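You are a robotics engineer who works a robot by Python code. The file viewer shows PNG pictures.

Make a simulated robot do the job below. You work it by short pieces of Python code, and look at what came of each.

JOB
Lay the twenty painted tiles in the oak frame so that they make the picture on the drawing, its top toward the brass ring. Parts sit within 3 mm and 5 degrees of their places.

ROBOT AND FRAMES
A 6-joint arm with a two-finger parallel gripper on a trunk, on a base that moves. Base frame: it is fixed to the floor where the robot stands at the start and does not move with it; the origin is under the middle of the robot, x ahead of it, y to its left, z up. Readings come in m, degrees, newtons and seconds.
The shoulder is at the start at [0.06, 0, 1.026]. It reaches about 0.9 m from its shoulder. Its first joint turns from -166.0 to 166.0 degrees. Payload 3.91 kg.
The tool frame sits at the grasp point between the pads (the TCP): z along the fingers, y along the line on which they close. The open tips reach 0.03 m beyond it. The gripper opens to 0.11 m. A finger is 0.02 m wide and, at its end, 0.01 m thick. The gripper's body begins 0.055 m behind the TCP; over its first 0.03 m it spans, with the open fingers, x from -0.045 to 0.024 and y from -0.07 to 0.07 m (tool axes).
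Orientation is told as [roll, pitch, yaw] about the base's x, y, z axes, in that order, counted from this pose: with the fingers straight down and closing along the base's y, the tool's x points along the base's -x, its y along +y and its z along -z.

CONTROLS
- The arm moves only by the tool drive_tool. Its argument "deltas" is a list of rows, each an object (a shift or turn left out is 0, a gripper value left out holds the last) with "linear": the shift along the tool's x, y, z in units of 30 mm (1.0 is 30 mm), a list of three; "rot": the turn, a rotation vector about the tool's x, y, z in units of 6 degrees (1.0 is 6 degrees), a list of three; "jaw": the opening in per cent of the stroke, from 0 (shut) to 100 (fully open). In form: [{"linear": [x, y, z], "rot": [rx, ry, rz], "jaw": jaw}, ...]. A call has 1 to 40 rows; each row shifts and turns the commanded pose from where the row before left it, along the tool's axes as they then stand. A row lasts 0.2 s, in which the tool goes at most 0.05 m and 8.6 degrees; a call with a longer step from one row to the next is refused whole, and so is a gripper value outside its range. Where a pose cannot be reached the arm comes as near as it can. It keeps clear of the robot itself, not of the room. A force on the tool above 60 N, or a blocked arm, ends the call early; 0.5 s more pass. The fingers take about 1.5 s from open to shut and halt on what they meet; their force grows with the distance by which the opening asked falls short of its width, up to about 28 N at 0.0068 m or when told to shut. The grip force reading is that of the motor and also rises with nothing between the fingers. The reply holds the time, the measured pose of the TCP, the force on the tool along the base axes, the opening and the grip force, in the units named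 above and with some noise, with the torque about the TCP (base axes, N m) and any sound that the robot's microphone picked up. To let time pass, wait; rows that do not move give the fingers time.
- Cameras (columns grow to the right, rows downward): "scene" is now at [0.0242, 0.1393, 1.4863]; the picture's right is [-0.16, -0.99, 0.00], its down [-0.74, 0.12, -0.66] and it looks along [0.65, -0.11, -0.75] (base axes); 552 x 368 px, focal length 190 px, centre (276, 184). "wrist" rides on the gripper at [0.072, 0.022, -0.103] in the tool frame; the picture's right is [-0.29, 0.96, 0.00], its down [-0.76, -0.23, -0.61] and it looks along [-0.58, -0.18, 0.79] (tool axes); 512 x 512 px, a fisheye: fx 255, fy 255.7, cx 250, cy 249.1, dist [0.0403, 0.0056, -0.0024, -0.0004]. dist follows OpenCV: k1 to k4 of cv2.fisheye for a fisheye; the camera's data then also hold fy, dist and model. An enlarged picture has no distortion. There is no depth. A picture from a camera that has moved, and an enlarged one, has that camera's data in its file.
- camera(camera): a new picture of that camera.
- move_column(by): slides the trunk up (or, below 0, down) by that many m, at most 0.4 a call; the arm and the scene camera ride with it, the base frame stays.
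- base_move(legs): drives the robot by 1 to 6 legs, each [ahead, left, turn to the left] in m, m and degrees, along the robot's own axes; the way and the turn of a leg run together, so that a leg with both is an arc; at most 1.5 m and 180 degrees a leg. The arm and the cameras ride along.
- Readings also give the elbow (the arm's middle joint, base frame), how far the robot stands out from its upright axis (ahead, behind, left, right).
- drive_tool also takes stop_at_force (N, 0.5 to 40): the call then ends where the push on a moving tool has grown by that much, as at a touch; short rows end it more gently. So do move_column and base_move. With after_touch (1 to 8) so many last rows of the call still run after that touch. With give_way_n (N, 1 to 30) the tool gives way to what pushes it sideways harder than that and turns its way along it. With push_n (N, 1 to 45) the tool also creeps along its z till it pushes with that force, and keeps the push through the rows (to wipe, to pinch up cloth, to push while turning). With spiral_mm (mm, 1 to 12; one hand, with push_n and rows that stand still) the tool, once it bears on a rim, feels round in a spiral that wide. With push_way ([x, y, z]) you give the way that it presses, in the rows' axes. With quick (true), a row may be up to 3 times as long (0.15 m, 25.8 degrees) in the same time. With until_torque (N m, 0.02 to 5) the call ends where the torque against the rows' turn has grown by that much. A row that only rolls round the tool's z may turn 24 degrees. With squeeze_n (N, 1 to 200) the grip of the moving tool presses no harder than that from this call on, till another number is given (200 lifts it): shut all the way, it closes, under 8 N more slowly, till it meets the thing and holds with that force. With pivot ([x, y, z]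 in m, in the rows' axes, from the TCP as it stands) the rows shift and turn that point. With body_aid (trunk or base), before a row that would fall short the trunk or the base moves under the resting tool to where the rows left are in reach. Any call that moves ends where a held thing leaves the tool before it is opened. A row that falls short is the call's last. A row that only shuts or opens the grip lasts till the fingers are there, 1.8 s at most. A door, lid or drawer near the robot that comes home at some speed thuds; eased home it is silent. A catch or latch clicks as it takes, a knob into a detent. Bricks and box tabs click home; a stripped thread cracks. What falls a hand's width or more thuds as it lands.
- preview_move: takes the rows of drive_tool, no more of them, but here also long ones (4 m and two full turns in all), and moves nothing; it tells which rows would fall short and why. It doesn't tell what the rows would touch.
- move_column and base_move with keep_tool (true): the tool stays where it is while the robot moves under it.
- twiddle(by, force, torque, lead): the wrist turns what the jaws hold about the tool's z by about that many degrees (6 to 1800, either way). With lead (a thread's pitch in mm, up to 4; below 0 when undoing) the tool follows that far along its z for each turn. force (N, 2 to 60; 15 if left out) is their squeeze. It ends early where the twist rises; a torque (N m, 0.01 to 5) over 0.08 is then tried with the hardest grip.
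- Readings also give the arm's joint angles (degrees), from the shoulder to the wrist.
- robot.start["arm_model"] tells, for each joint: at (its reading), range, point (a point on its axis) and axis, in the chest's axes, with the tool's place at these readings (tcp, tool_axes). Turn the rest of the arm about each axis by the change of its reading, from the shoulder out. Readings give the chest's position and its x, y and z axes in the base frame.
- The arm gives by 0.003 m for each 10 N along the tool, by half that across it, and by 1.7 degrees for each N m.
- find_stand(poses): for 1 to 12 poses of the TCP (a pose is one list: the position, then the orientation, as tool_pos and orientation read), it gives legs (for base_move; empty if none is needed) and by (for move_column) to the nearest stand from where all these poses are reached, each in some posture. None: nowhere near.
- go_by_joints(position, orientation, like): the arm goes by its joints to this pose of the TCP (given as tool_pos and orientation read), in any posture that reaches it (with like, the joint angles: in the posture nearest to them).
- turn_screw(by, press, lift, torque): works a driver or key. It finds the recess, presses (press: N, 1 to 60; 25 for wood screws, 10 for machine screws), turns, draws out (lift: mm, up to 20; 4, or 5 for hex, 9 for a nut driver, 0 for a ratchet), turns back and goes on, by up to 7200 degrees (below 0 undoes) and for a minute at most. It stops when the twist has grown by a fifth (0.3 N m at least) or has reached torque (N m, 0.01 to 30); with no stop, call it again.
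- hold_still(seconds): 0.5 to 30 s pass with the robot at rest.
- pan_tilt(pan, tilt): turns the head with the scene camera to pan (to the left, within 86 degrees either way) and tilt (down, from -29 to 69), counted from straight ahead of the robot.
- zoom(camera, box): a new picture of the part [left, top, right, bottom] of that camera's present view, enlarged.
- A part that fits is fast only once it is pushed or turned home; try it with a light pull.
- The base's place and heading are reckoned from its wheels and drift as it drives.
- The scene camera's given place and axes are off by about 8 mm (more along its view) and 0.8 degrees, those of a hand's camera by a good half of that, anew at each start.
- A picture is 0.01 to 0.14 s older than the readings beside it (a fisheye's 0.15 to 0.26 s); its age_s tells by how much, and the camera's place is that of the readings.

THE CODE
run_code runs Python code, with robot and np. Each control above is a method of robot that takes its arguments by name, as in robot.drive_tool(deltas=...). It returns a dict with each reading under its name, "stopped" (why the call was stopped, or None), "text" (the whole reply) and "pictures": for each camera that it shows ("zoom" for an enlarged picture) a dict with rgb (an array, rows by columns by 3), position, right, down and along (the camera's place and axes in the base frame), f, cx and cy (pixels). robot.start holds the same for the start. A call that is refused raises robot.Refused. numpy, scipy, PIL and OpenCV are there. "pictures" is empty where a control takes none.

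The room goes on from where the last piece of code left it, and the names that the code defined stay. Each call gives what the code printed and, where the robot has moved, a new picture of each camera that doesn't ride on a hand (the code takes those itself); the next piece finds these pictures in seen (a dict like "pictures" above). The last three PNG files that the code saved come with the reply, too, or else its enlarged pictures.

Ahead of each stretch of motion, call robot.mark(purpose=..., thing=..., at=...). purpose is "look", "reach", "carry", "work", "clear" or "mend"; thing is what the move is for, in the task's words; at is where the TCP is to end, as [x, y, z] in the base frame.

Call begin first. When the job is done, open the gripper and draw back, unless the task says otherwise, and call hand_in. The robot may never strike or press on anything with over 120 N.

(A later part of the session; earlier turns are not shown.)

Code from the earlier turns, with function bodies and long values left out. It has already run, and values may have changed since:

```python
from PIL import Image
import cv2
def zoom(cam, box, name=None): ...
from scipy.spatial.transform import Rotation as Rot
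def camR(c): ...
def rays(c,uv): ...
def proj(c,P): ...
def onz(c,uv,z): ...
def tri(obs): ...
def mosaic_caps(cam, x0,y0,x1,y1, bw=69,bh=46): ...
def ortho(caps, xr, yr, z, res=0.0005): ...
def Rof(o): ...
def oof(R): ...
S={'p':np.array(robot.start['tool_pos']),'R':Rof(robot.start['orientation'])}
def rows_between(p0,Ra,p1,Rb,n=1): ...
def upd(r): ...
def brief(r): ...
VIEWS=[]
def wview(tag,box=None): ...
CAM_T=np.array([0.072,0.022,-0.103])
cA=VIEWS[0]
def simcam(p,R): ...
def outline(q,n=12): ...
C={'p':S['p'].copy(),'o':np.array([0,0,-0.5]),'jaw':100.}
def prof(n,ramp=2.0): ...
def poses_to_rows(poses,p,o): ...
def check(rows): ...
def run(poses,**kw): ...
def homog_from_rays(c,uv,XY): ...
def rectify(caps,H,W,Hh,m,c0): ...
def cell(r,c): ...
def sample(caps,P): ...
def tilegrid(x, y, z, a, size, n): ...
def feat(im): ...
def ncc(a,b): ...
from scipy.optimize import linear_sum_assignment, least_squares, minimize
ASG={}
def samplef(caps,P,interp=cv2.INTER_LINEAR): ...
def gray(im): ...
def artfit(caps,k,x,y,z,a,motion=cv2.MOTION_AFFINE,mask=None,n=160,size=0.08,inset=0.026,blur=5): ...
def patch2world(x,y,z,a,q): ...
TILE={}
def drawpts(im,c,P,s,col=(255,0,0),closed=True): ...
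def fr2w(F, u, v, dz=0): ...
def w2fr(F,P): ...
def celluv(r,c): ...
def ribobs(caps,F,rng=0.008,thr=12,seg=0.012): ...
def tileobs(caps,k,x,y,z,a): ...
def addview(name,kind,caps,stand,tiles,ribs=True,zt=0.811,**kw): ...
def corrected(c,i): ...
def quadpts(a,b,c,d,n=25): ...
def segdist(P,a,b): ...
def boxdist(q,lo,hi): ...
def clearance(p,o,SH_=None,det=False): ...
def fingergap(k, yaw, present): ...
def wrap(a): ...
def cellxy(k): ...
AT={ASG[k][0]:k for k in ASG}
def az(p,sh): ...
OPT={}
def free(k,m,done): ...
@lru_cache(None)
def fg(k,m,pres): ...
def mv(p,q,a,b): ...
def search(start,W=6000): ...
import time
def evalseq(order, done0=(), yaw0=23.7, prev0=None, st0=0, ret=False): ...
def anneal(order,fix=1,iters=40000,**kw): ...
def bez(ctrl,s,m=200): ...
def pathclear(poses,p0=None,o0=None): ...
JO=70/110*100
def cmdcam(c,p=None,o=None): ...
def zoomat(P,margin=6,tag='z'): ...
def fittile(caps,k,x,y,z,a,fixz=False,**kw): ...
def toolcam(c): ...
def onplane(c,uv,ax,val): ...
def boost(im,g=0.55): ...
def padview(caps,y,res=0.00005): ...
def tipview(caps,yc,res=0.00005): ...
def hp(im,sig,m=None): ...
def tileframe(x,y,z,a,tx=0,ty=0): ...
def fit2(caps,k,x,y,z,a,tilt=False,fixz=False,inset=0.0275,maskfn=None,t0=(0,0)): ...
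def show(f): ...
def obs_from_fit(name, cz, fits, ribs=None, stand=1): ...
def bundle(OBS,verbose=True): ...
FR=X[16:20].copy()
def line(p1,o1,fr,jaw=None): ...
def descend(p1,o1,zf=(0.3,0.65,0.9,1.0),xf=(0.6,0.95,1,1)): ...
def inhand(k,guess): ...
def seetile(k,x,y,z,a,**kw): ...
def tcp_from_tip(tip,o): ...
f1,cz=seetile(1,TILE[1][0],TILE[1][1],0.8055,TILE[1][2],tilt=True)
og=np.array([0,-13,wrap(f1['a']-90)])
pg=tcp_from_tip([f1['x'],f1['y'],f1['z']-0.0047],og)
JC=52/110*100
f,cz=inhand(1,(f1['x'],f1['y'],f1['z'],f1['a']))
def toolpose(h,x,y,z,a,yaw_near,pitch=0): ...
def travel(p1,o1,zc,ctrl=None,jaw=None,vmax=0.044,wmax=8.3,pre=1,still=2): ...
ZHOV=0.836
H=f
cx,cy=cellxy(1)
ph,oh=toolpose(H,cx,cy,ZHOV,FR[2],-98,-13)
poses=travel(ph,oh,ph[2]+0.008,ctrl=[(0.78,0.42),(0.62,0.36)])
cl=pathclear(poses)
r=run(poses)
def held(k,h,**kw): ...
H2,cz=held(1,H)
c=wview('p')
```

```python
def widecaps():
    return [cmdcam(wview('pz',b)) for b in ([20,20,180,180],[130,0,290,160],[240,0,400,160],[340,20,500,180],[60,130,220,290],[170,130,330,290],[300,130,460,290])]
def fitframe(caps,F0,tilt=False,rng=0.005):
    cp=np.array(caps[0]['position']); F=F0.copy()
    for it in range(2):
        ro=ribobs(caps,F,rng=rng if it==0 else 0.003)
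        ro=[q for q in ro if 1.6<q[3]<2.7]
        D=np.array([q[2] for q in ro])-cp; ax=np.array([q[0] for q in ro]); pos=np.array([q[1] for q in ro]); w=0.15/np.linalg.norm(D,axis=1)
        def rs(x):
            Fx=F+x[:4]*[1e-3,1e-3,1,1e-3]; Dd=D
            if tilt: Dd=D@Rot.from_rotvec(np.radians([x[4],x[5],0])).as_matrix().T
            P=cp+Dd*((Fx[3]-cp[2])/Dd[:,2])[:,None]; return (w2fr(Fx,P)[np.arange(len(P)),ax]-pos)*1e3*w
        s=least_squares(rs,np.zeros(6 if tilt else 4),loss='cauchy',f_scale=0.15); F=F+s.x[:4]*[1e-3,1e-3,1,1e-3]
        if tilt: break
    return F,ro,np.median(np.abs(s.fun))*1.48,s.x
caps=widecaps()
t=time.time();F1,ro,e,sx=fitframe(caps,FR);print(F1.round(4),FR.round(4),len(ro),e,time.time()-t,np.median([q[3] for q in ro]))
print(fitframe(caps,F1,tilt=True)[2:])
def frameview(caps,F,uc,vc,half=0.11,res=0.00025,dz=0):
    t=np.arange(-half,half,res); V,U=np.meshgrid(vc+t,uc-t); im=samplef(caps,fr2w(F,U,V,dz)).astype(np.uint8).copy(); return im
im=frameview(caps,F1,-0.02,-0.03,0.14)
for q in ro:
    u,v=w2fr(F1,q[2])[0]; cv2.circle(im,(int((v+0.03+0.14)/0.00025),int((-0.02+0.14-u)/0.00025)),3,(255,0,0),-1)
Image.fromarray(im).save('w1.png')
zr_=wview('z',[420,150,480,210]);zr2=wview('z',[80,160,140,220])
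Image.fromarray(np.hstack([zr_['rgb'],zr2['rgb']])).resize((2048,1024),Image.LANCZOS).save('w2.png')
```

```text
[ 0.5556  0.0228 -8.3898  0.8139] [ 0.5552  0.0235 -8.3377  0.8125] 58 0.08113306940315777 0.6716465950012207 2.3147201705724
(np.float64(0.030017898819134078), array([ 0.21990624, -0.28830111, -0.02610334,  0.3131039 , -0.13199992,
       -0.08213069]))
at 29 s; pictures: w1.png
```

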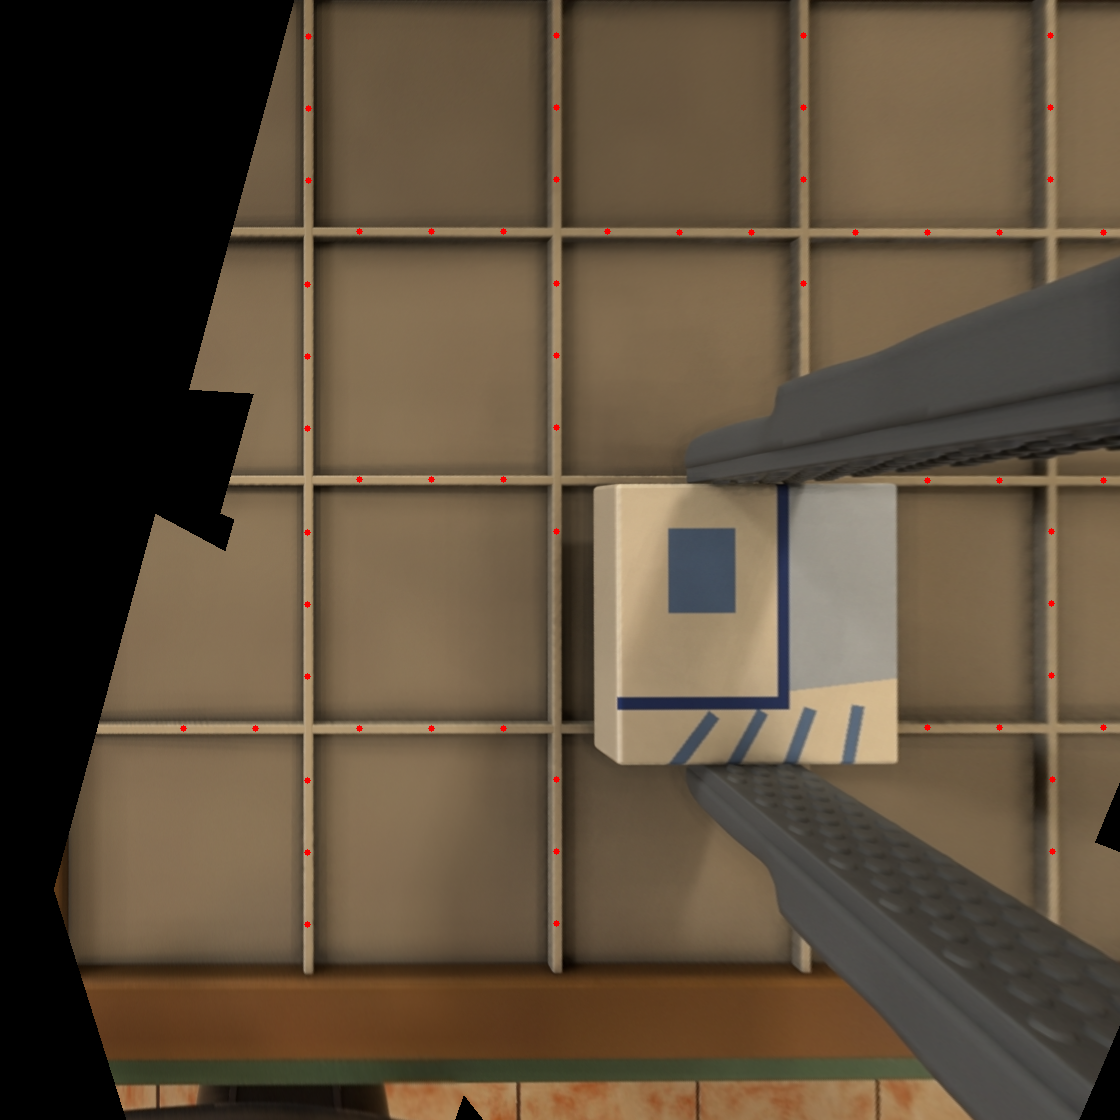

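View /workdir/runs/start0/w2.png

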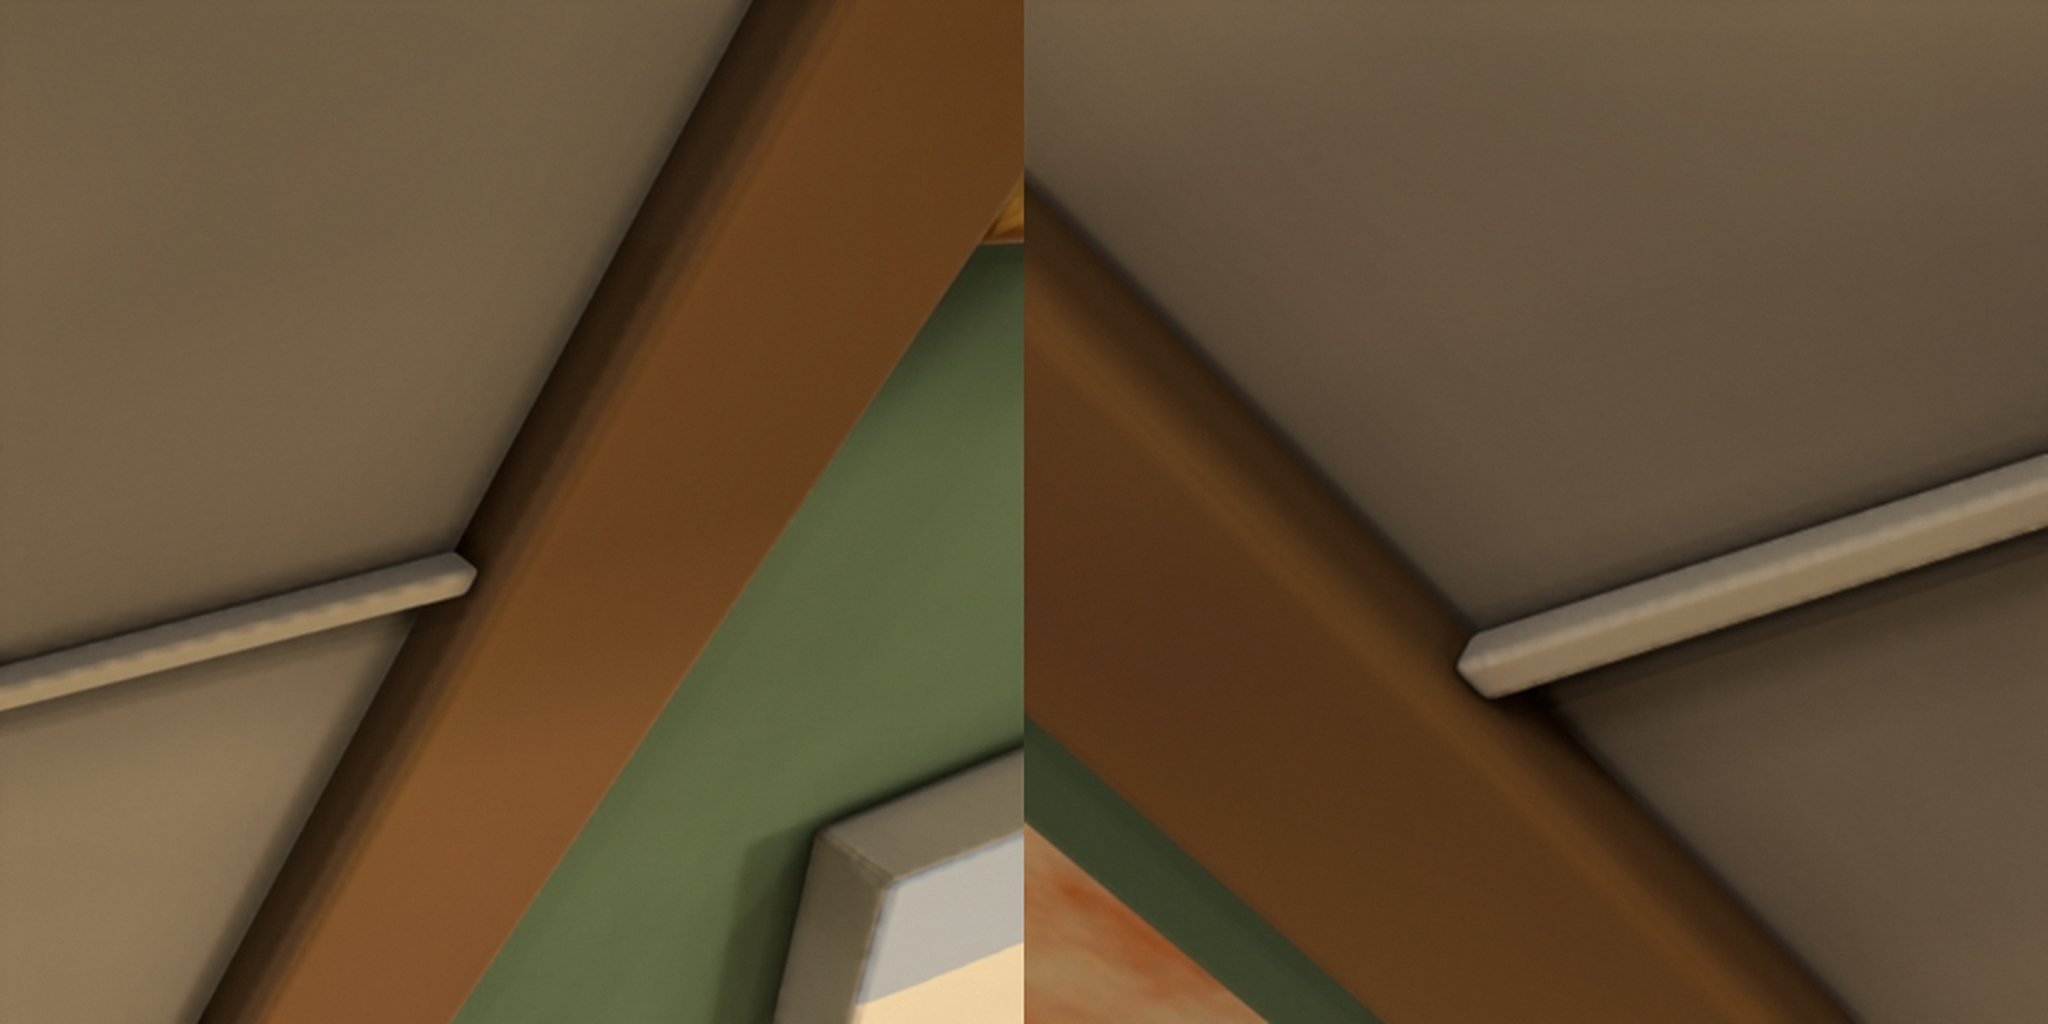

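```python
def cellxyF(k,F): return fr2w(F,*celluv(*ASG[k][0]))[:2]
def incell(k,f,F):
    u,v=w2fr(F,[[f['x'],f['y'],0]])[0]-np.array(celluv(*ASG[k][0])); da=wrap(f['a']-F[2])
    return np.array([u*1e3,v*1e3,(f['z']-F[3])*1e3,da])
cx,cy=cellxyF(1,F1); pp,op=toolpose(H2,cx,cy,F1[3]+0.0075,F1[2],C['o'][2],-13)
print(pp-C['p'],op-C['o'])
r=run(descend(pp,op,zf=(0.5,0.85,1.0),xf=(0.8,1,1))+[(pp,op,None)]*2);brief(r)
H3,cz=held(1,H2);caps=widecaps();F2,ro,e,_=fitframe(caps,F1);print(show(H3),(H3['tool']*1e3).round(2),F2.round(4),len(ro),e,'in cell',incell(1,H3,F2).round(2))
Image.fromarray(cz['rgb']).resize((1024,1024),Image.LANCZOS).save('w1.png')
```

```text
[ 0.00034881 -0.00086536 -0.0148247 ] [ 0.         0.        -0.0310351]
{'t': 30.3, 'stopped': None, 'tool_pos': [0.5265, 0.0327, 0.8486], 'orientation': [0.0, -13.2, -98.2], 'contact_force': [0.9, -0.2, 8.8], 'width': 0.0576, 'gripper_force': 7.4, 'joint angles': [22.9, 29.5, 0.0, 121.9, -28.0, 27.9, 99.4]}
x 0.5250 y 0.0274 z 0.8214 a -8.38 tilt -0.06 0.27 cc 0.986 [-0.18 -0.24 24.83] [ 0.5555  0.0241 -8.44    0.8122] 54 0.06584992900173092 in cell [0.27 1.22 9.16 0.06]
at 30 s; pictures: scene, w1.png
```

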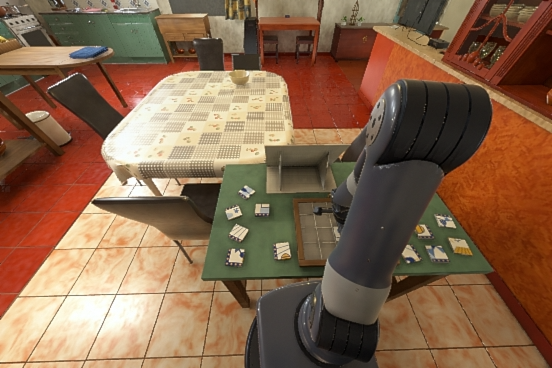

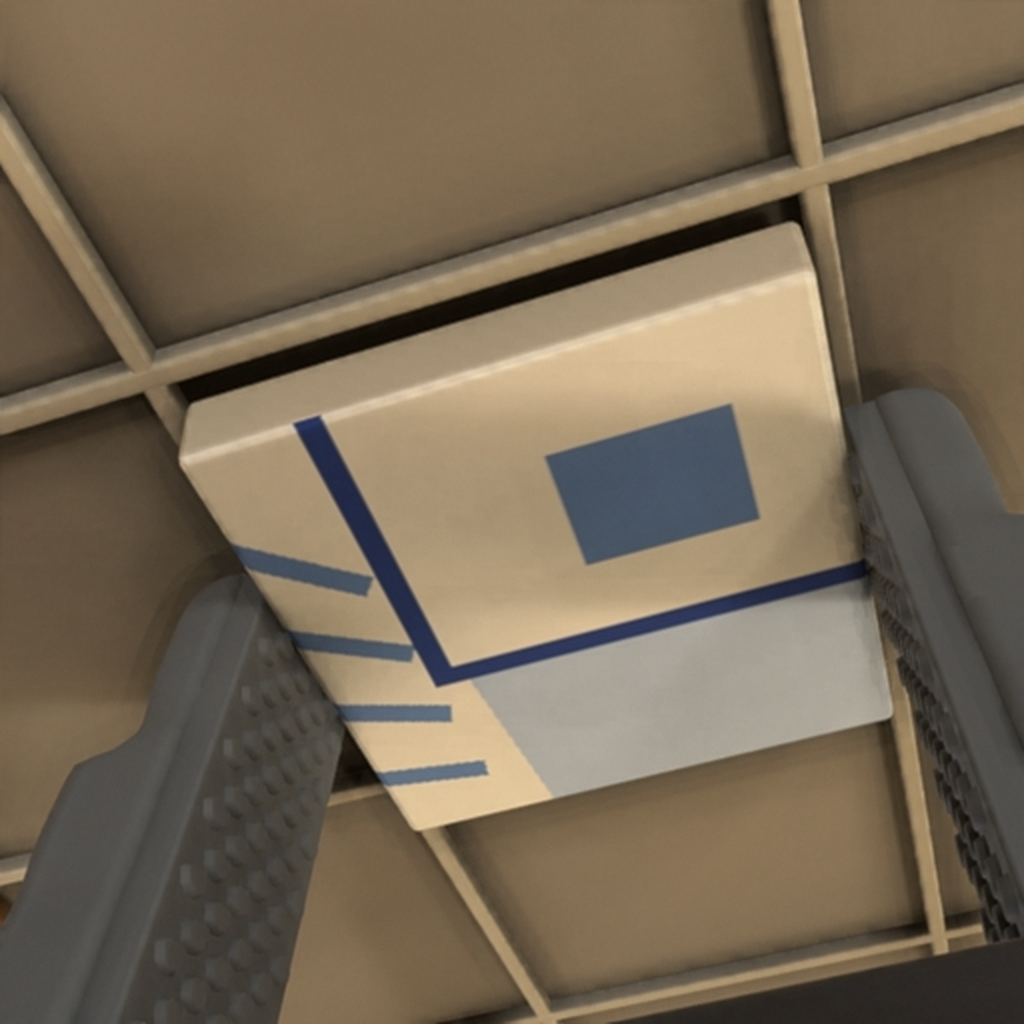

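```python
print(r['text'])
# thickness from the near side face of the held tile
def sideview(cz,f,dirdeg):
    d=np.array([np.cos(np.radians(dirdeg)),np.sin(np.radians(dirdeg)),0]); s=np.array([-d[1],d[0],0])
    t=np.arange(-0.034,0.034,0.00005); h=np.arange(0.004,-0.016,-0.00005)
    P=np.array([f['x'],f['y'],f['z']])+0.029*d+t[None,:,None]*s+h[:,None,None]*np.array([0,0,1.])
    im=samplef([cz],P).astype(np.uint8).copy()
    for mm in (0,8,9,10): im[80+mm*20,::6]=(255,0,0)
    return im
z2=zoomat(patch2world(H3['x'],H3['y'],H3['z']-0.004,H3['a'],np.array([[-0.036,-0.034],[-0.036,0.034],[-0.02,-0.034],[-0.02,0.034]])))
Image.fromarray(sideview(z2,H3,H3['a']+90)).save('w1.png'); robot.camera(camera='scene');
```

```text
t: 30.3
tool_pos: [0.5265, 0.0327, 0.8486]
orientation: [0.0, -13.2, -98.2]
contact_force: [0.9, -0.2, 8.8]
mean force: [0.59, -0.56, 8.62]
moment: [0.04, 0.13, -0.03]
width: 0.0576
gripper_force: 7.4
joint angles: [22.9, 29.5, 0.0, 121.9, -28.0, 27.9, 99.4]
elbow: [0.4105, 0.1312, 1.356]
joints allow a turn about the tool's z of: [70.0, -270.0]
trunk travel left (down, up): [-0.466, 0.124]
robot x, y, heading: [0.2114, 0.1921, -0.6]
stands out: [0.381, 0.296, 0.296, 0.296]
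chest position: [0.2082, 0.1944, 1.0267]
chest axes: [[0.9999, -0.0114, -0.0002], [0.0114, 0.9999, -0.0002], [0.0002, 0.0002, 1.0]]
head pan, tilt: [-9.2, 48.5]
stops so far: 1
at 30 s; pictures: w1.png
```

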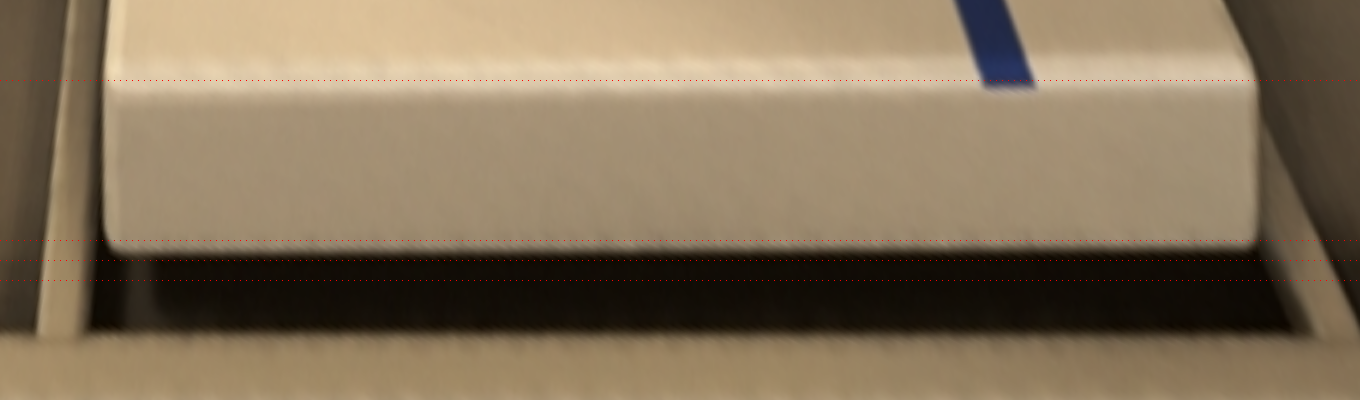

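View /workdir/runs/start0/w1.png

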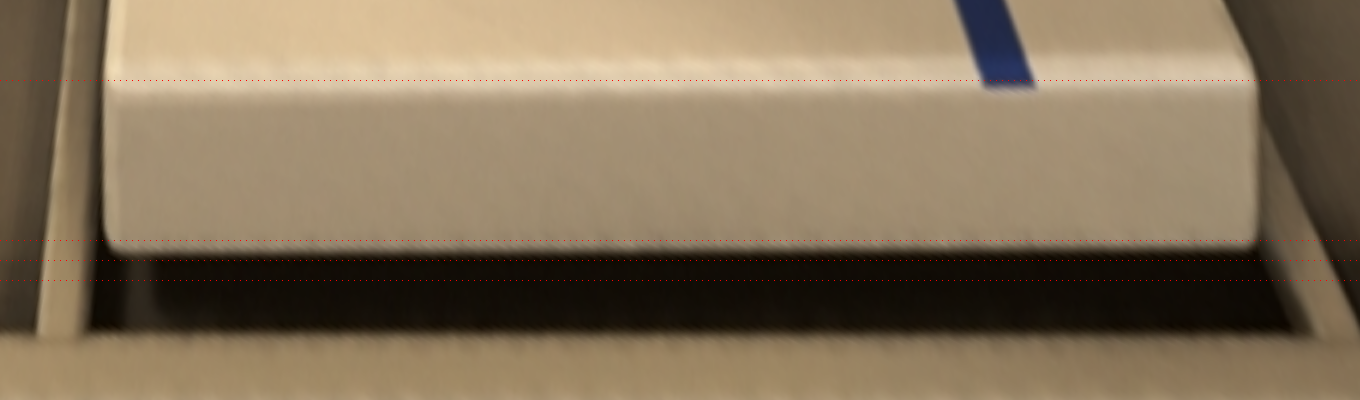

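```python
pp2=pp+[0,0,0.0022]
r=run([(pp2,op,None)]*3);brief(r)
H3,cz=held(1,H2);caps=widecaps();F2,ro,e,_=fitframe(caps,F1);print(show(H3),(H3['tool']*1e3).round(2),F2.round(4),len(ro),e,'in cell',incell(1,H3,F2).round(2))
print(r.get('mean force'))
```

```text
{'t': 31.0, 'stopped': None, 'tool_pos': [0.5266, 0.0328, 0.8486], 'orientation': [0.0, -13.2, -98.2], 'contact_force': [-1.0, -0.4, 1.2], 'width': 0.0576, 'gripper_force': 7.4, 'joint angles': [22.9, 29.4, 0.0, 121.9, -28.0, 28.0, 99.4]}
x 0.5250 y 0.0274 z 0.8236 a -8.38 tilt -0.06 0.27 cc 0.986 [-0.18 -0.24 24.82] [ 0.5555  0.024  -8.4583  0.8144] 56 0.06619736594646711 in cell [0.33 1.13 9.18 0.08]
[-0.46, -0.57, 1.04]
at 31 s; pictures: scene, 178_zoom.png, 179_zoom.png, 180_zoom.png
```

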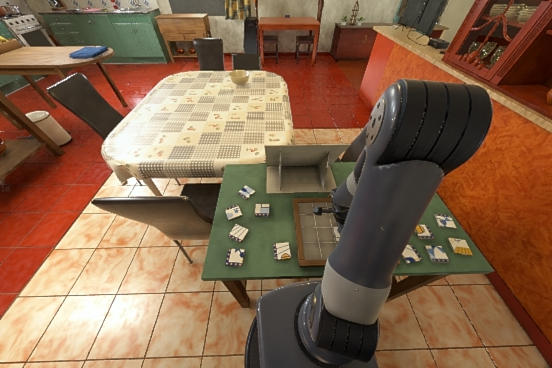

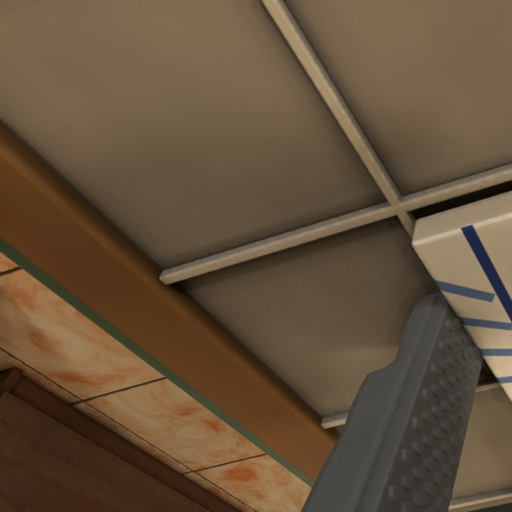

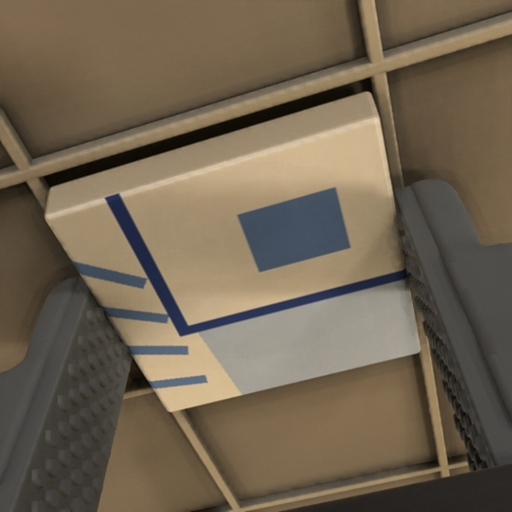

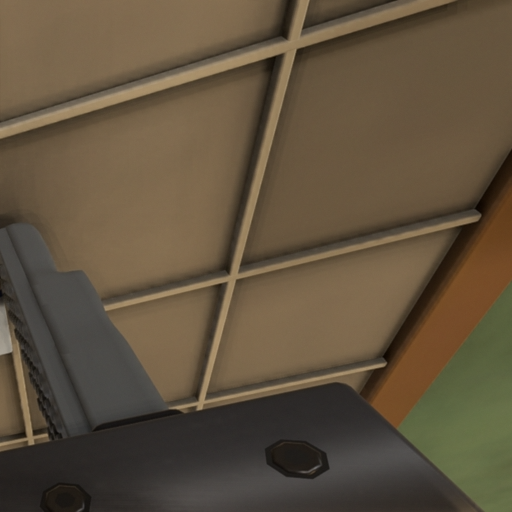

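```python
cx,cy=cellxyF(1,F2); pp3,op=toolpose(H3,cx,cy,H3['z']+0.0006,F2[2],C['o'][2],-13);print((pp3-C['p'])*1e3)
r=run([(pp3,op,None)]*3);brief(r)
H3,cz=held(1,H2);caps=widecaps();F2,ro,e,_=fitframe(caps,F1);print(show(H3),(H3['tool']*1e3).round(2),F2.round(4),len(ro),e,'in cell',incell(1,H3,F2).round(2))
print(r.get('mean force'))
Image.fromarray(cz['rgb']).save('w1.png')
```

```text
[-0.15486503  1.16308073  0.6       ]
{'t': 31.7, 'stopped': None, 'tool_pos': [0.5256, 0.0339, 0.85], 'orientation': [0.1, -13.2, -98.2], 'contact_force': [-0.5, 0.0, 0.2], 'width': 0.0576, 'gripper_force': 7.2, 'joint angles': [22.7, 29.1, 0.0, 122.1, -27.9, 28.0, 99.4]}
x 0.5248 y 0.0285 z 0.8242 a -8.46 tilt -0.06 0.28 cc 0.986 [-0.18 -0.24 24.83] [ 0.5558  0.0237 -8.5277  0.8144] 53 0.08966459716637987 in cell [-0.33 -0.16  9.76  0.07]
[-0.17, -0.12, -0.36]
at 32 s; pictures: scene, w1.png
```

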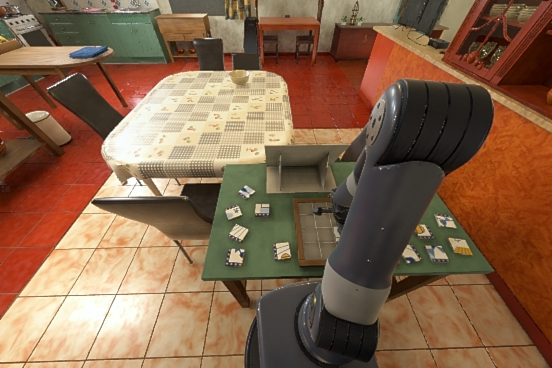

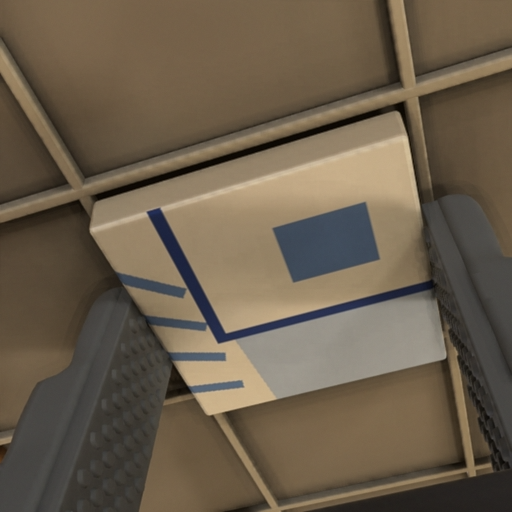

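```python
robot.mark(purpose='clear',thing='painted tile 1',at=C['p'].tolist())
r=run([(C['p'],C['o'],JO),(C['p'],C['o'],None)]);brief(r)
def seated(k,F):
    cx,cy=cellxyF(k,F); f,cz=inhand(k,(cx,cy,F[3]+0.0065,F[2])); return f,cz
f,cz=seated(1,F2);caps=widecaps();F3,ro,e,_=fitframe(caps,F2);print(show(f),F3.round(4),'in cell',incell(1,f,F3).round(2))
Image.fromarray(cz['rgb']).resize((1024,1024),Image.LANCZOS).save('w1.png')
```

```text
{'t': 32.5, 'stopped': None, 'tool_pos': [0.5259, 0.034, 0.8498], 'orientation': [0.1, -13.2, -98.2], 'contact_force': [-0.3, 0.5, 0.6], 'width': 0.0696, 'gripper_force': 0.1, 'joint angles': [22.7, 29.2, 0.0, 122.0, -27.9, 28.0, 99.5]}
x 0.5246 y 0.0284 z 0.8206 a -8.46 tilt 0.29 0.27 cc 0.990 [ 0.5552  0.0239 -8.516   0.814 ] in cell [0.06 0.08 6.57 0.06]
at 33 s; pictures: scene, w1.png
```

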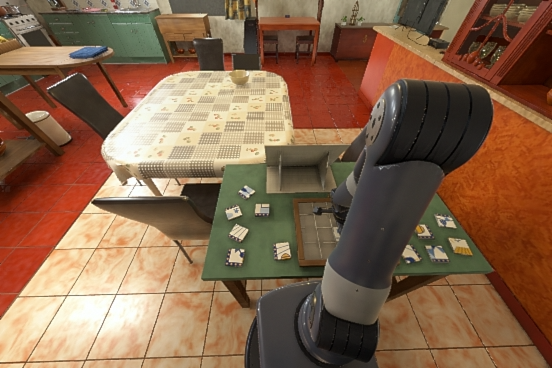

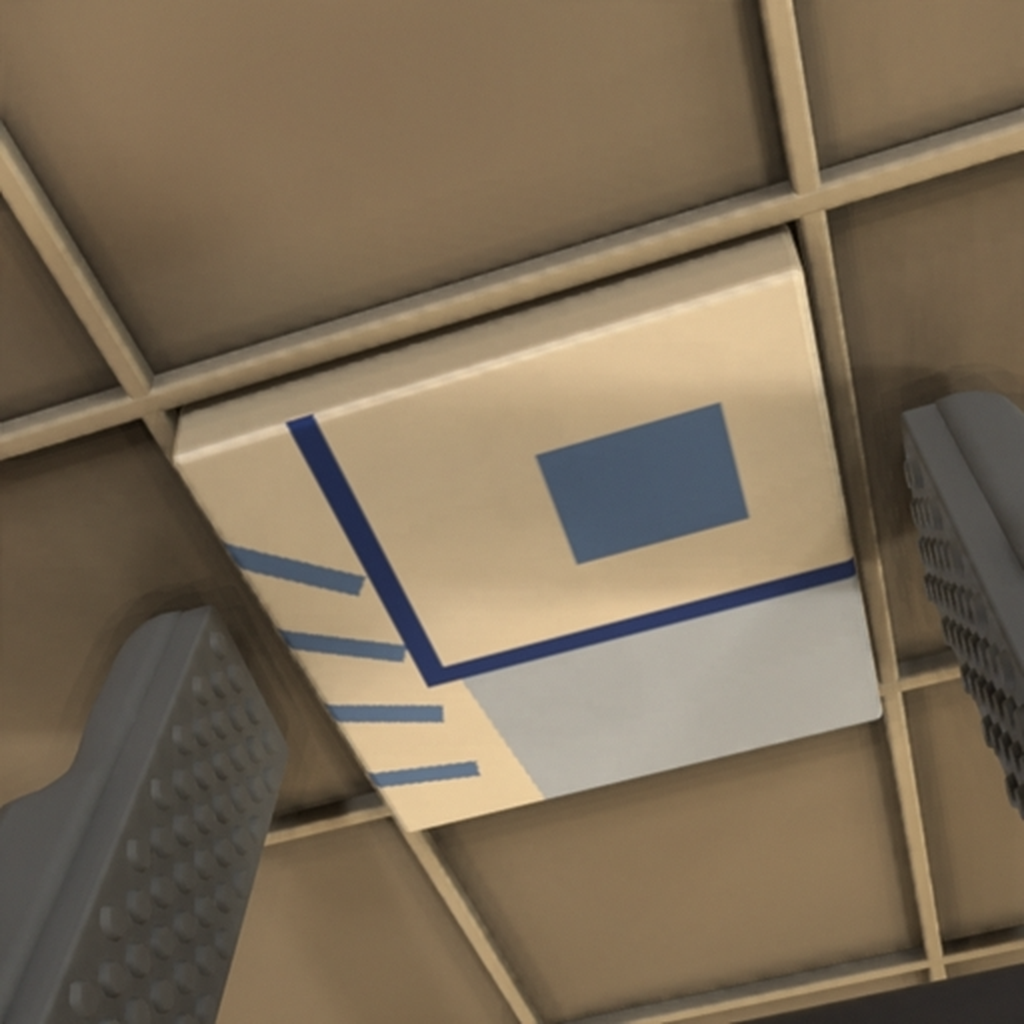

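```python
PLACED={1:incell(1,f,F3)}; FR=np.array([0.5554,0.0238,-8.48,0.8142]); PHI=FR[2]; ZT=0.8062
TIPZ=0.0318; SEAT=0.0065; HELD=None
def raybox(o,d,lo,hi):
    with np.errstate(divide='ignore',invalid='ignore'):
        t1=(np.array(lo)-o)/d;t2=(np.array(hi)-o)/d
    tn=np.nanmax(np.minimum(t1,t2),-1);tf=np.nanmin(np.maximum(t1,t2),-1); return (tn<tf)&(tf>0)&(tn<0.995)
def visible(P,skip=None,tiles=True):
    sh=P.shape[:-1];P=P.reshape(-1,3); cam=cmdcam(cA); R=Rof(C['o']); o=R.T@(cam['position']-C['p']); d=(P-cam['position'])@R
    uv=proj(cam,P); ok=(uv>4).all(1)&(uv<508).all(1)&(np.hypot(uv[:,0]-250,uv[:,1]-249)<285)&(-d[:,0]<0.98*d[:,2])
    w=S['r']['width']/2
    for lo,hi in (([-0.012,w-0.001,0.0],[0.012,w+0.012,0.032]),([-0.013,w-0.001,-0.06],[0.013,w+0.02,0.006])):
        ok&=~raybox(o,d,lo,hi); ok&=~raybox(o,d,[lo[0],-hi[1],lo[2]],[hi[0],-lo[1],hi[2]])
    boxes=[]
    if HELD is not None and HELD[0]!=skip: boxes.append((C['p']+R@HELD[1]['tool'],C['o'][2]+HELD[1]['da'],0.0305))
    if tiles: boxes+=[(np.r_[cellxyF(k,FR),FR[3]+SEAT],FR[2],0.0293) for k in PLACED if k!=skip]
    for ce,a,hw in boxes:
        Rz=Rot.from_euler('z',a,degrees=True).as_matrix(); ok&=~raybox((cam['position']-ce)@Rz,(P-cam['position'])@Rz,[-hw,-hw,-0.009],[hw,hw,0.0])
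    return ok.reshape(sh)
def landmark(k,F):
    o=PLACED[k]; u,v=celluv(*ASG[k][0]); P=fr2w(F,u+o[0]/1e3,v+o[1]/1e3,SEAT); a=F[2]+o[3]
    G=tilegrid(*P,a,0.055,16); vis=visible(G,skip=k,tiles=False)
    if vis.mean()<0.7: return None
    cz=zoomat(G[vis],margin=14)
    def mf(Pp):
        m=visible(Pp[::4,::4],skip=k,tiles=False).astype(np.uint8); return cv2.erode(m,np.ones((5,5),np.uint8),borderValue=1)
    f=fit2([cz],k,*P,a,maskfn=mf,inset=0.027); f['vis']=vis.mean(); f['dist']=np.linalg.norm(P-cz['position'])
    return f if f['cc']>0.93 else None
def locate(F0,k,nmax=4,verbose=False):
    caps=widecaps(); cp=np.array(caps[0]['position']); tgt=np.r_[cellxyF(k,F0),F0[3]]
    ro=[q for q in ribobs(caps,F0,rng=0.004) if 1.8<q[3]<2.7]
    keep=[]
    for q in ro:
        u,v=w2fr(F0,q[2])[0]; a,b=np.meshgrid([-0.0014,0.0014],[-0.006,0,0.006])
        Pq=fr2w(F0,q[1]+a,v+b) if q[0]==0 else fr2w(F0,u+b,q[1]+a)
        if visible(Pq).all(): keep.append(q)
    ro=keep; lm={}
    for j in sorted(PLACED,key=lambda j:np.linalg.norm(cellxyF(j,F0)-(cp[:2]+tgt[:2])/2)):
        if j==k or len(lm)>=nmax or np.linalg.norm(cellxyF(j,F0)-tgt[:2])>0.15: continue
        f=landmark(j,F0)
        if f: lm[j]=f
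    D=np.array([q[2] for q in ro]).reshape(-1,3)-cp; ax=np.array([q[0] for q in ro],int); pos=np.array([q[1] for q in ro])
    sg=0.08+1.2*np.linalg.norm(D+cp-tgt,axis=1)
    def parts(x):
        F=F0+x*[1e-3,1e-3,1,1e-3]; P=cp+D*((F[3]-cp[2])/D[:,2])[:,None]
        rr=(w2fr(F,P)[np.arange(len(P)),ax]-pos)*1e3 if len(D) else np.zeros(0); ll={}
        for j,f in lm.items():
            Pt=np.array([f['x'],f['y'],f['z']]); Pz=cp+(Pt-cp)*((F[3]+SEAT-cp[2])/(Pt[2]-cp[2]))
            e=incell(j,dict(x=Pz[0],y=Pz[1],z=f['z'],a=f['a']),F)-[PLACED[j][0],PLACED[j][1],SEAT*1e3,PLACED[j][3]]; ll[j]=e
        return rr,ll
    def rs(x):
        rr,ll=parts(x); return np.concatenate([rr/sg]+[e/[0.15,0.15,0.4,0.15] for e in ll.values()]+[x/[2,2,0.3,1.0]])
    s=least_squares(rs,np.zeros(4),loss='soft_l1'); s=least_squares(rs,s.x,loss='cauchy',f_scale=1.5); F=F0+s.x*[1e-3,1e-3,1,1e-3]
    rr,ll=parts(s.x)
    info='F-FR %s ribs %d/%d rms %.2f lm %s'%((s.x).round(2),(ax==0).sum(),(ax==1).sum(),np.median(np.abs(rr))*1.48 if len(rr) else 0,{j:e.round(2).tolist() for j,e in ll.items()})
    return F,info
F4,info=locate(FR,20);print(info)
OPT0={k:v[:] for k,v in OPT.items()}
R_=[]
for s in range(2):
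    R_.append(anneal([4,2,3,5,6,16,7,18,0,8,13,14,15,17,19,20,9,10,11,12],iters=30000,done0=(1,),yaw0=-98.,prev0=1)); print(R_[-1])
PLAN=evalseq(min(R_)[1],ret=True,done0=(1,),yaw0=-98.,prev0=1)[2]
for s in PLAN: print(ASG[s[0]][0],s)
Image.fromarray(cz['rgb']).save('w1.png')
```

```text
F-FR [-0.15  0.14 -0.05 -0.09] ribs 18/21 rms 0.06 lm {1: [-0.03, -0.05, -0.16, 0.24]}
(np.float64(516.8620650993761), [4, 16, 14, 3, 19, 13, 2, 5, 6, 7, 15, 0, 12, 10, 8, 11, 18, 17, 9, 20])
(np.float64(518.9177434805061), [4, 15, 14, 2, 6, 5, 16, 18, 19, 13, 3, 7, 17, 0, 8, 11, 12, 10, 9, 20])
(2, 4) (4, 0, 0, -100.1, -8.5, True, 122)
(3, 4) (16, 0, 0, -9.8, -8.5, True, 10)
(1, 0) (14, 0, 3, 69.1, -98.5, True, 48)
(0, 2) (3, 0, 3, -74.7, -98.5, True, 13)
(1, 4) (19, 0, 0, -100.8, -8.5, True, 53)
(0, 0) (13, 0, 0, 13.7, -8.5, True, 20)
(2, 0) (2, 0, 0, 42.3, -8.5, True, 189)
(3, 2) (5, 0, 0, -35.2, -8.5, True, 36)
(3, 0) (6, 0, 0, -13.4, -8.5, True, 177)
(3, 3) (7, 0, 1, -3.1, 81.5, True, 9)
(0, 4) (15, 0, 0, 90.2, -8.5, True, 24)
(0, 1) (12, 1, 3, 29.0, -98.5, True, 18)
(2, 1) (10, 1, 1, -101.8, 81.5, True, 58)
(1, 2) (8, 1, 2, 102.7, 171.5, True, 35)
(2, 3) (11, 1, 1, 87.8, 81.5, False, 271)
(3, 1) (18, 1, 0, 91.5, -8.5, False, 38)
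(0, 3) (17, 1, 1, 70.1, 81.5, True, 31)
(1, 3) (9, 1, 3, 68.5, -98.5, False, 107)
(1, 1) (20, 1, 3, -109.2, -98.5, False, 236)
at 33 s; pictures: w1.png
```

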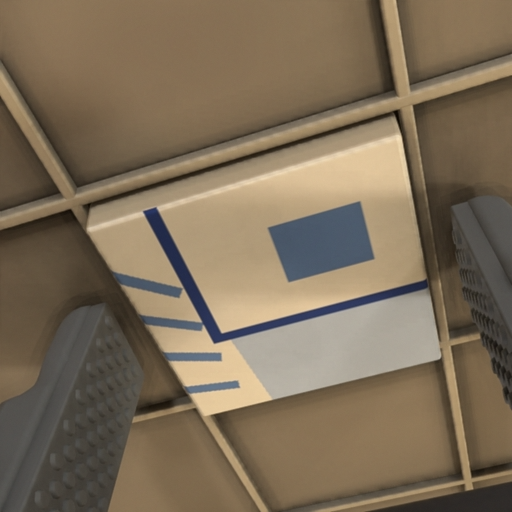

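```python
def travel(p1,o1,zc,drop,ctrl=None,jaw=None,vmax=0.044,wmax=8.3,rise=(0.4,0.8),pre=1,still=1):
    p0=C['p'].copy();o0=C['o'].copy(); p1=np.array(p1,float);o1=np.array(o1,float)
    cp=[p0[:2]]+([np.array(q) for q in ctrl] if ctrl else [])+[p1[:2]]
    _,L=bez(cp,[0]); dy=np.linalg.norm(o1-o0)
    n=int(max(np.ceil(L/vmax+2.0),np.ceil(dy/wmax+1.0),5))
    sx=np.r_[np.zeros(pre),prof(n,2.0)]; so=np.r_[np.zeros(pre),prof(n,1.0 if dy/(n-2)>wmax else 2.0)]
    N=len(sx); up=np.r_[rise,np.ones(N-len(rise))]; dn=np.r_[np.zeros(N-2),0.35,1.0]
    z=p0[2]+(zc-p0[2])*up+(min(zc,p1[2]+drop)-zc)*dn
    XY,_=bez(cp,sx)
    poses=[(np.r_[XY[i],z[i]],o0+(o1-o0)*so[i],jaw) for i in range(N)]
    poses+=[(np.r_[p1[:2],p1[2]+(z[-1]-p1[2])*s],o1,None) for s in (0.45,0.1,0)]
    return poses+[(p1,o1,None)]*still
GD=0.0062; ZC=0.874
def near(a,ref): return ref+wrap(a-ref)
def go(poses,minclear=0.02,**kw):
    cl=pathclear(poses); ck=check(poses_to_rows(poses,C['p'],C['o']))
    assert cl.min()>minclear,(cl*1e3).round(0); assert ck[0]<=0.05 and ck[1]<=8.6,ck
    r=run(poses,**kw); assert not r['stopped'],r['text']
    return r
NAME={1:'house wall with one window',2:'cypress trunk',3:'cloud and first vine leaf',4:'windmill foot, right',5:'furrows',6:'rooster tail',7:'furrows and barrel end',8:'roof with chimney',9:'windmill sails, left',10:'house door',11:'windmill foot, left',12:'sun edge and cloud',13:'sun',14:'cypress top',15:'small grapes',16:'barrel',17:'large grapes',18:'rooster breast',19:'windmill sails, right',20:'roof, left'}
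def tname(k): return 'painted tile %d (%s)'%(k,NAME[k])
SHOTS=[];PICKLOG=[]
def reach(k,yaw,pitch=0,ctrl=None,gd=None,**kw):
    global G
    gd=GD if gd is None else gd
    x,y,a=TILE[k]; yw=yaw+(wrap(4*(a-yaw)))/4; o=np.array([0,pitch,yw])
    p=np.array([x+OFF[0],y+OFF[1],ZT-gd+0.01*abs(np.sin(np.radians(pitch)))*0.5])-TIPZ*Rof(o)[:,2]
    robot.mark(purpose='reach',thing=tname(k),at=p.round(4).tolist())
    r=go(travel(p,o,ZC,0.022,ctrl=ctrl,jaw=JO,**kw))
    f,cz=seetile(k,x+OFF[0],y+OFF[1],ZT,a,tilt=True,inset=0.027)
    R=Rof(C['o']); f['tool']=R.T@(np.array([f['x'],f['y'],f['z']])-C['p']); f['da']=wrap(f['a']-C['o'][2]); G=f
    tipz=(C['p']+TIPZ*R[:,2])[2]; f['depth']=f['z']-tipz; f['mis']=wrap(4*f['da'])/4
    PICKLOG.append((k,f['x']-x,f['y']-y,f['z']))
    print('reach',k,show(f),'| tool xy',(f['tool'][:2]*1e3).round(2),'depth %.1f turn %.2f'%(f['depth']*1e3,f['mis']),'F',r['contact_force'])
    SHOTS.append(cz['rgb']); return f
def grip(k,gd=None):
    global H,HELD
    gd=GD if gd is None else gd
    f=G; assert f['cc']>0.93
    poses=[]; R=Rof(C['o']); p=C['p'].copy(); o=C['o'].copy()
    if C['o'][1]==0 and (abs(f['depth']-gd)>0.0008 or abs(f['tool'][1])>0.002 or abs(f['tool'][0])>0.004 or abs(f['mis'])>1.5):
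        p=np.array([f['x'],f['y'],C['p'][2]+f['depth']-gd]); o=o+[0,0,f['mis']]; poses=[(p,o,None)]*2; print('corrected',((p-C['p'])*1e3).round(1))
    r=run(poses+[(p,o,JC)],squeeze_n=7)
    H,cz=inhand(k,(f['x'],f['y'],f['z'],f['a'])); SHOTS.append(cz['rgb'])
    print('grip',k,'w',r['width'],'gf',r['gripper_force'],'F',r['contact_force'],'tool',(H['tool']*1e3).round(2),'da %.2f tilt %.2f %.2f cc %.3f'%(H['da'],H['tx'],H['ty'],H['cc']))
    assert 0.056<r['width']<0.0595 and r['gripper_force']>4 and H['cc']>0.93
    HELD=(k,H)
def shots(name='w1.png'):
    ims=SHOTS[-8:]; 
    while len(ims)%4 and len(ims)>4: ims.append(np.zeros_like(ims[0]))
    im=np.hstack(ims) if len(ims)<=4 else np.vstack([np.hstack(ims[:4]),np.hstack(ims[4:])])
    Image.fromarray(im).save(name); SHOTS.clear()
OFF=np.zeros(2)
reach(4,-100.1); shots()
```

```text
reach 4 x 0.6911 y 0.3133 z 0.8067 a -100.02 tilt 0.47 -0.08 cc 0.993 | tool xy [-1.41 -0.78] depth 6.7 turn -0.09 F [-1.4, 1.0, 0.6]
at 36 s; pictures: scene, w1.png
```

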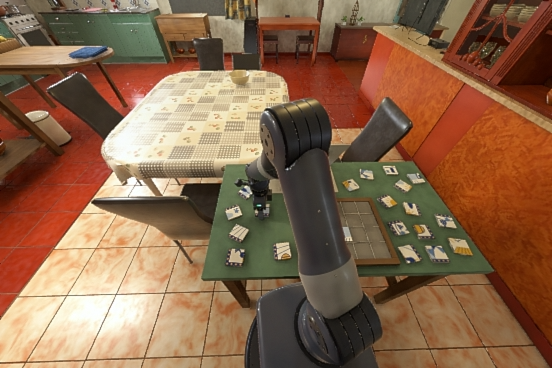

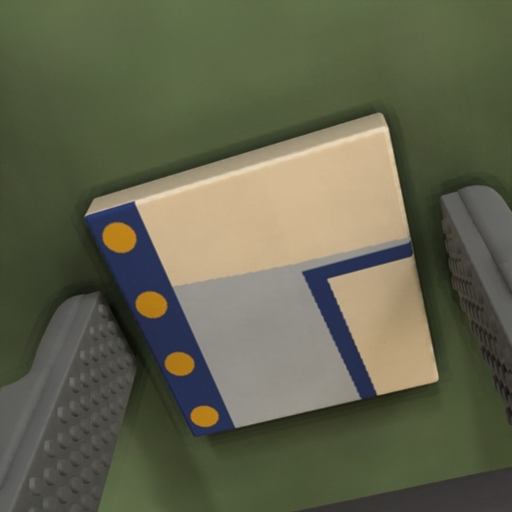

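```python
def obstacle(k,yaw):
    r_,c_=ASG[k][0]; horiz=abs(wrap(2*(yaw-FR[2])))<90
    nb=[(r_,c_-1),(r_,c_+1)] if horiz else [(r_-1,c_),(r_+1,c_)]
    return max(0.0026 if q not in AT else (SEAT if AT[q] in PLACED else 0) for q in nb)
def lowtip(h):
    # how far the lowest finger corner is under the held tile's top
    R=Rof(C['o']); return (R@h['tool'])[2]-min((R@[s*0.01,0,TIPZ])[2] for s in(-1,1))
def measure(k,F0):
    global H,HELD
    h,cz=held(k,H); assert h['cc']>0.93,h
    H=h;HELD=(k,H); F,info=locate(F0,k); e=incell(k,H,F)
    print('  cell',k,'u v z a',e.round(2),'tilt %.2f %.2f'%(H['tx'],H['ty']),'F',S['r'].get('mean force',S['r']['contact_force']),'|',info)
    return F,e,cz
def carry(k,yaw,ctrl=None,**kw):
    global FC,EC
    ob=obstacle(k,yaw); d=lowtip(H); top=max(0.013,ob+d+0.002)
    cx,cy=cellxyF(k,FR); p,o=toolpose(H,cx+COFF[0],cy+COFF[1],FR[3]+top,FR[2],yaw,C['o'][1])
    robot.mark(purpose='carry',thing=tname(k)+' to row %d, column %d of the oak frame'%(ASG[k][0][0]+1,ASG[k][0][1]+1),at=(p-[0,0,top-max(SEAT+0.0005,ob+d+0.0006)]).round(4).tolist())
    zc=p[2]+(0.041-top)   # tile's underside 25 mm over the laid tiles
    go(travel(p,o,zc-0.008,0.012,ctrl=ctrl,rise=(0.35,0.75),still=2,**kw))
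    FC,EC,cz=measure(k,FR); CARRYLOG.append((k,FC-FR))
def lower(k):
    global FC,EC
    ob=obstacle(k,C['o'][2]); d=lowtip(H); top=max(SEAT+0.0005,ob+d+0.0006)
    cx,cy=cellxyF(k,FC); p,o=toolpose(H,cx,cy,FC[3]+top,FC[2],C['o'][2],C['o'][1])
    assert np.linalg.norm((p-C['p'])[:2])<0.004
    r=run(descend(p,o,zf=(0.3,1.0),xf=(1,1))+[(p,o,None)]*2)
    FC,EC,cz=measure(k,FC); SHOTS.append(cz['rgb'])
    return top
def worst(e): return max(abs(e[0]),abs(e[1]))+abs(np.radians(e[3]))*29
def release(k):
    global HELD
    robot.mark(purpose='clear',thing=tname(k),at=C['p'].round(4).tolist())
    r=run([(C['p'],C['o'],JO),(C['p'],C['o'],None)]); HELD=None
    f,cz=seated(k,FC); SHOTS.append(cz['rgb']); F,info=locate(FC,k); e=incell(k,f,F)
    ok=abs(e[2]-SEAT*1e3)<0.7 and np.hypot(f['tx'],f['ty'])<1.3 and max(abs(e[0]),abs(e[1]))<1.1 and f['cc']>0.93
    print('laid',k,'u v z a',e.round(2),'tilt %.2f %.2f cc %.3f'%(f['tx'],f['ty'],f['cc']),'OK' if ok else 'NOT SEATED?','t',r['t'])
    assert ok; PLACED[k]=e
COFF=np.zeros(2);CARRYLOG=[]
grip(4); carry(4,-8.5); shots()
```

```text
grip 4 w 0.0576 gf 7.6 F [0.8, 0.9, 0.8] tool [-1.47 -0.19 25.6 ] da -0.05 tilt -0.13 -0.07 cc 0.992
  cell 4 u v z a [-0.95  2.27 14.33 -0.4 ] tilt -0.02 0.02 F [0.06, -0.1, -0.65] | F-FR [ 0.65  2.4   0.37 -1.33] ribs 9/12 rms 0.09 lm {1: [-0.08, 0.19, -0.22, 0.13]}
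at 43 s; pictures: scene, w1.png
```

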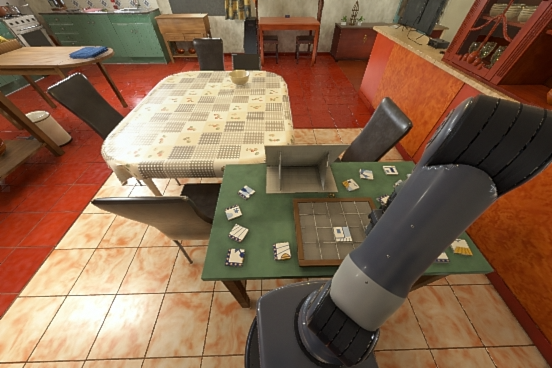

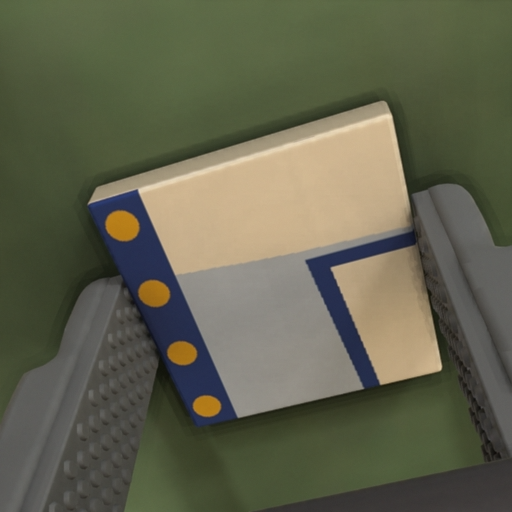

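```python
print('read-cmd',((S['p']-C['p'])*1e3).round(1),np.array(S['o'])-C['o'],'cam',((VIEWS[-1]['position']-(C['p']+Rof(C['o'])@CAM_T))*1e3).round(1),S['j'])
print(lower(4),worst(EC))
print('read-cmd',((S['p']-C['p'])*1e3).round(1),np.array(S['o'])-C['o'],S['j'])
shots()
```

```text
read-cmd [-0.4 -1.7  1.2] [ 0.1        -0.1        -0.36876084] cam [-2.2 -0.6 -0.3] [50.1, 35.2, 0.0, 106.0, 0.2, 38.7, -42.2]
  cell 4 u v z a [-0.52 -0.67  8.93  0.05] tilt -0.07 0.08 F [0.31, 0.15, -0.71] | F-FR [ 0.55 -0.79 -0.05  0.42] ribs 7/9 rms 0.09 lm {1: [-0.05, 0.22, -0.12, 0.09]}
0.009393169064982746 0.6939251084444781
read-cmd [-0.7 -0.4  1.9] [ 0.1        -0.1        -0.16490971] [49.8, 35.8, 0.0, 106.3, 0.2, 37.9, -42.4]
at 44 s; pictures: scene, w1.png
```

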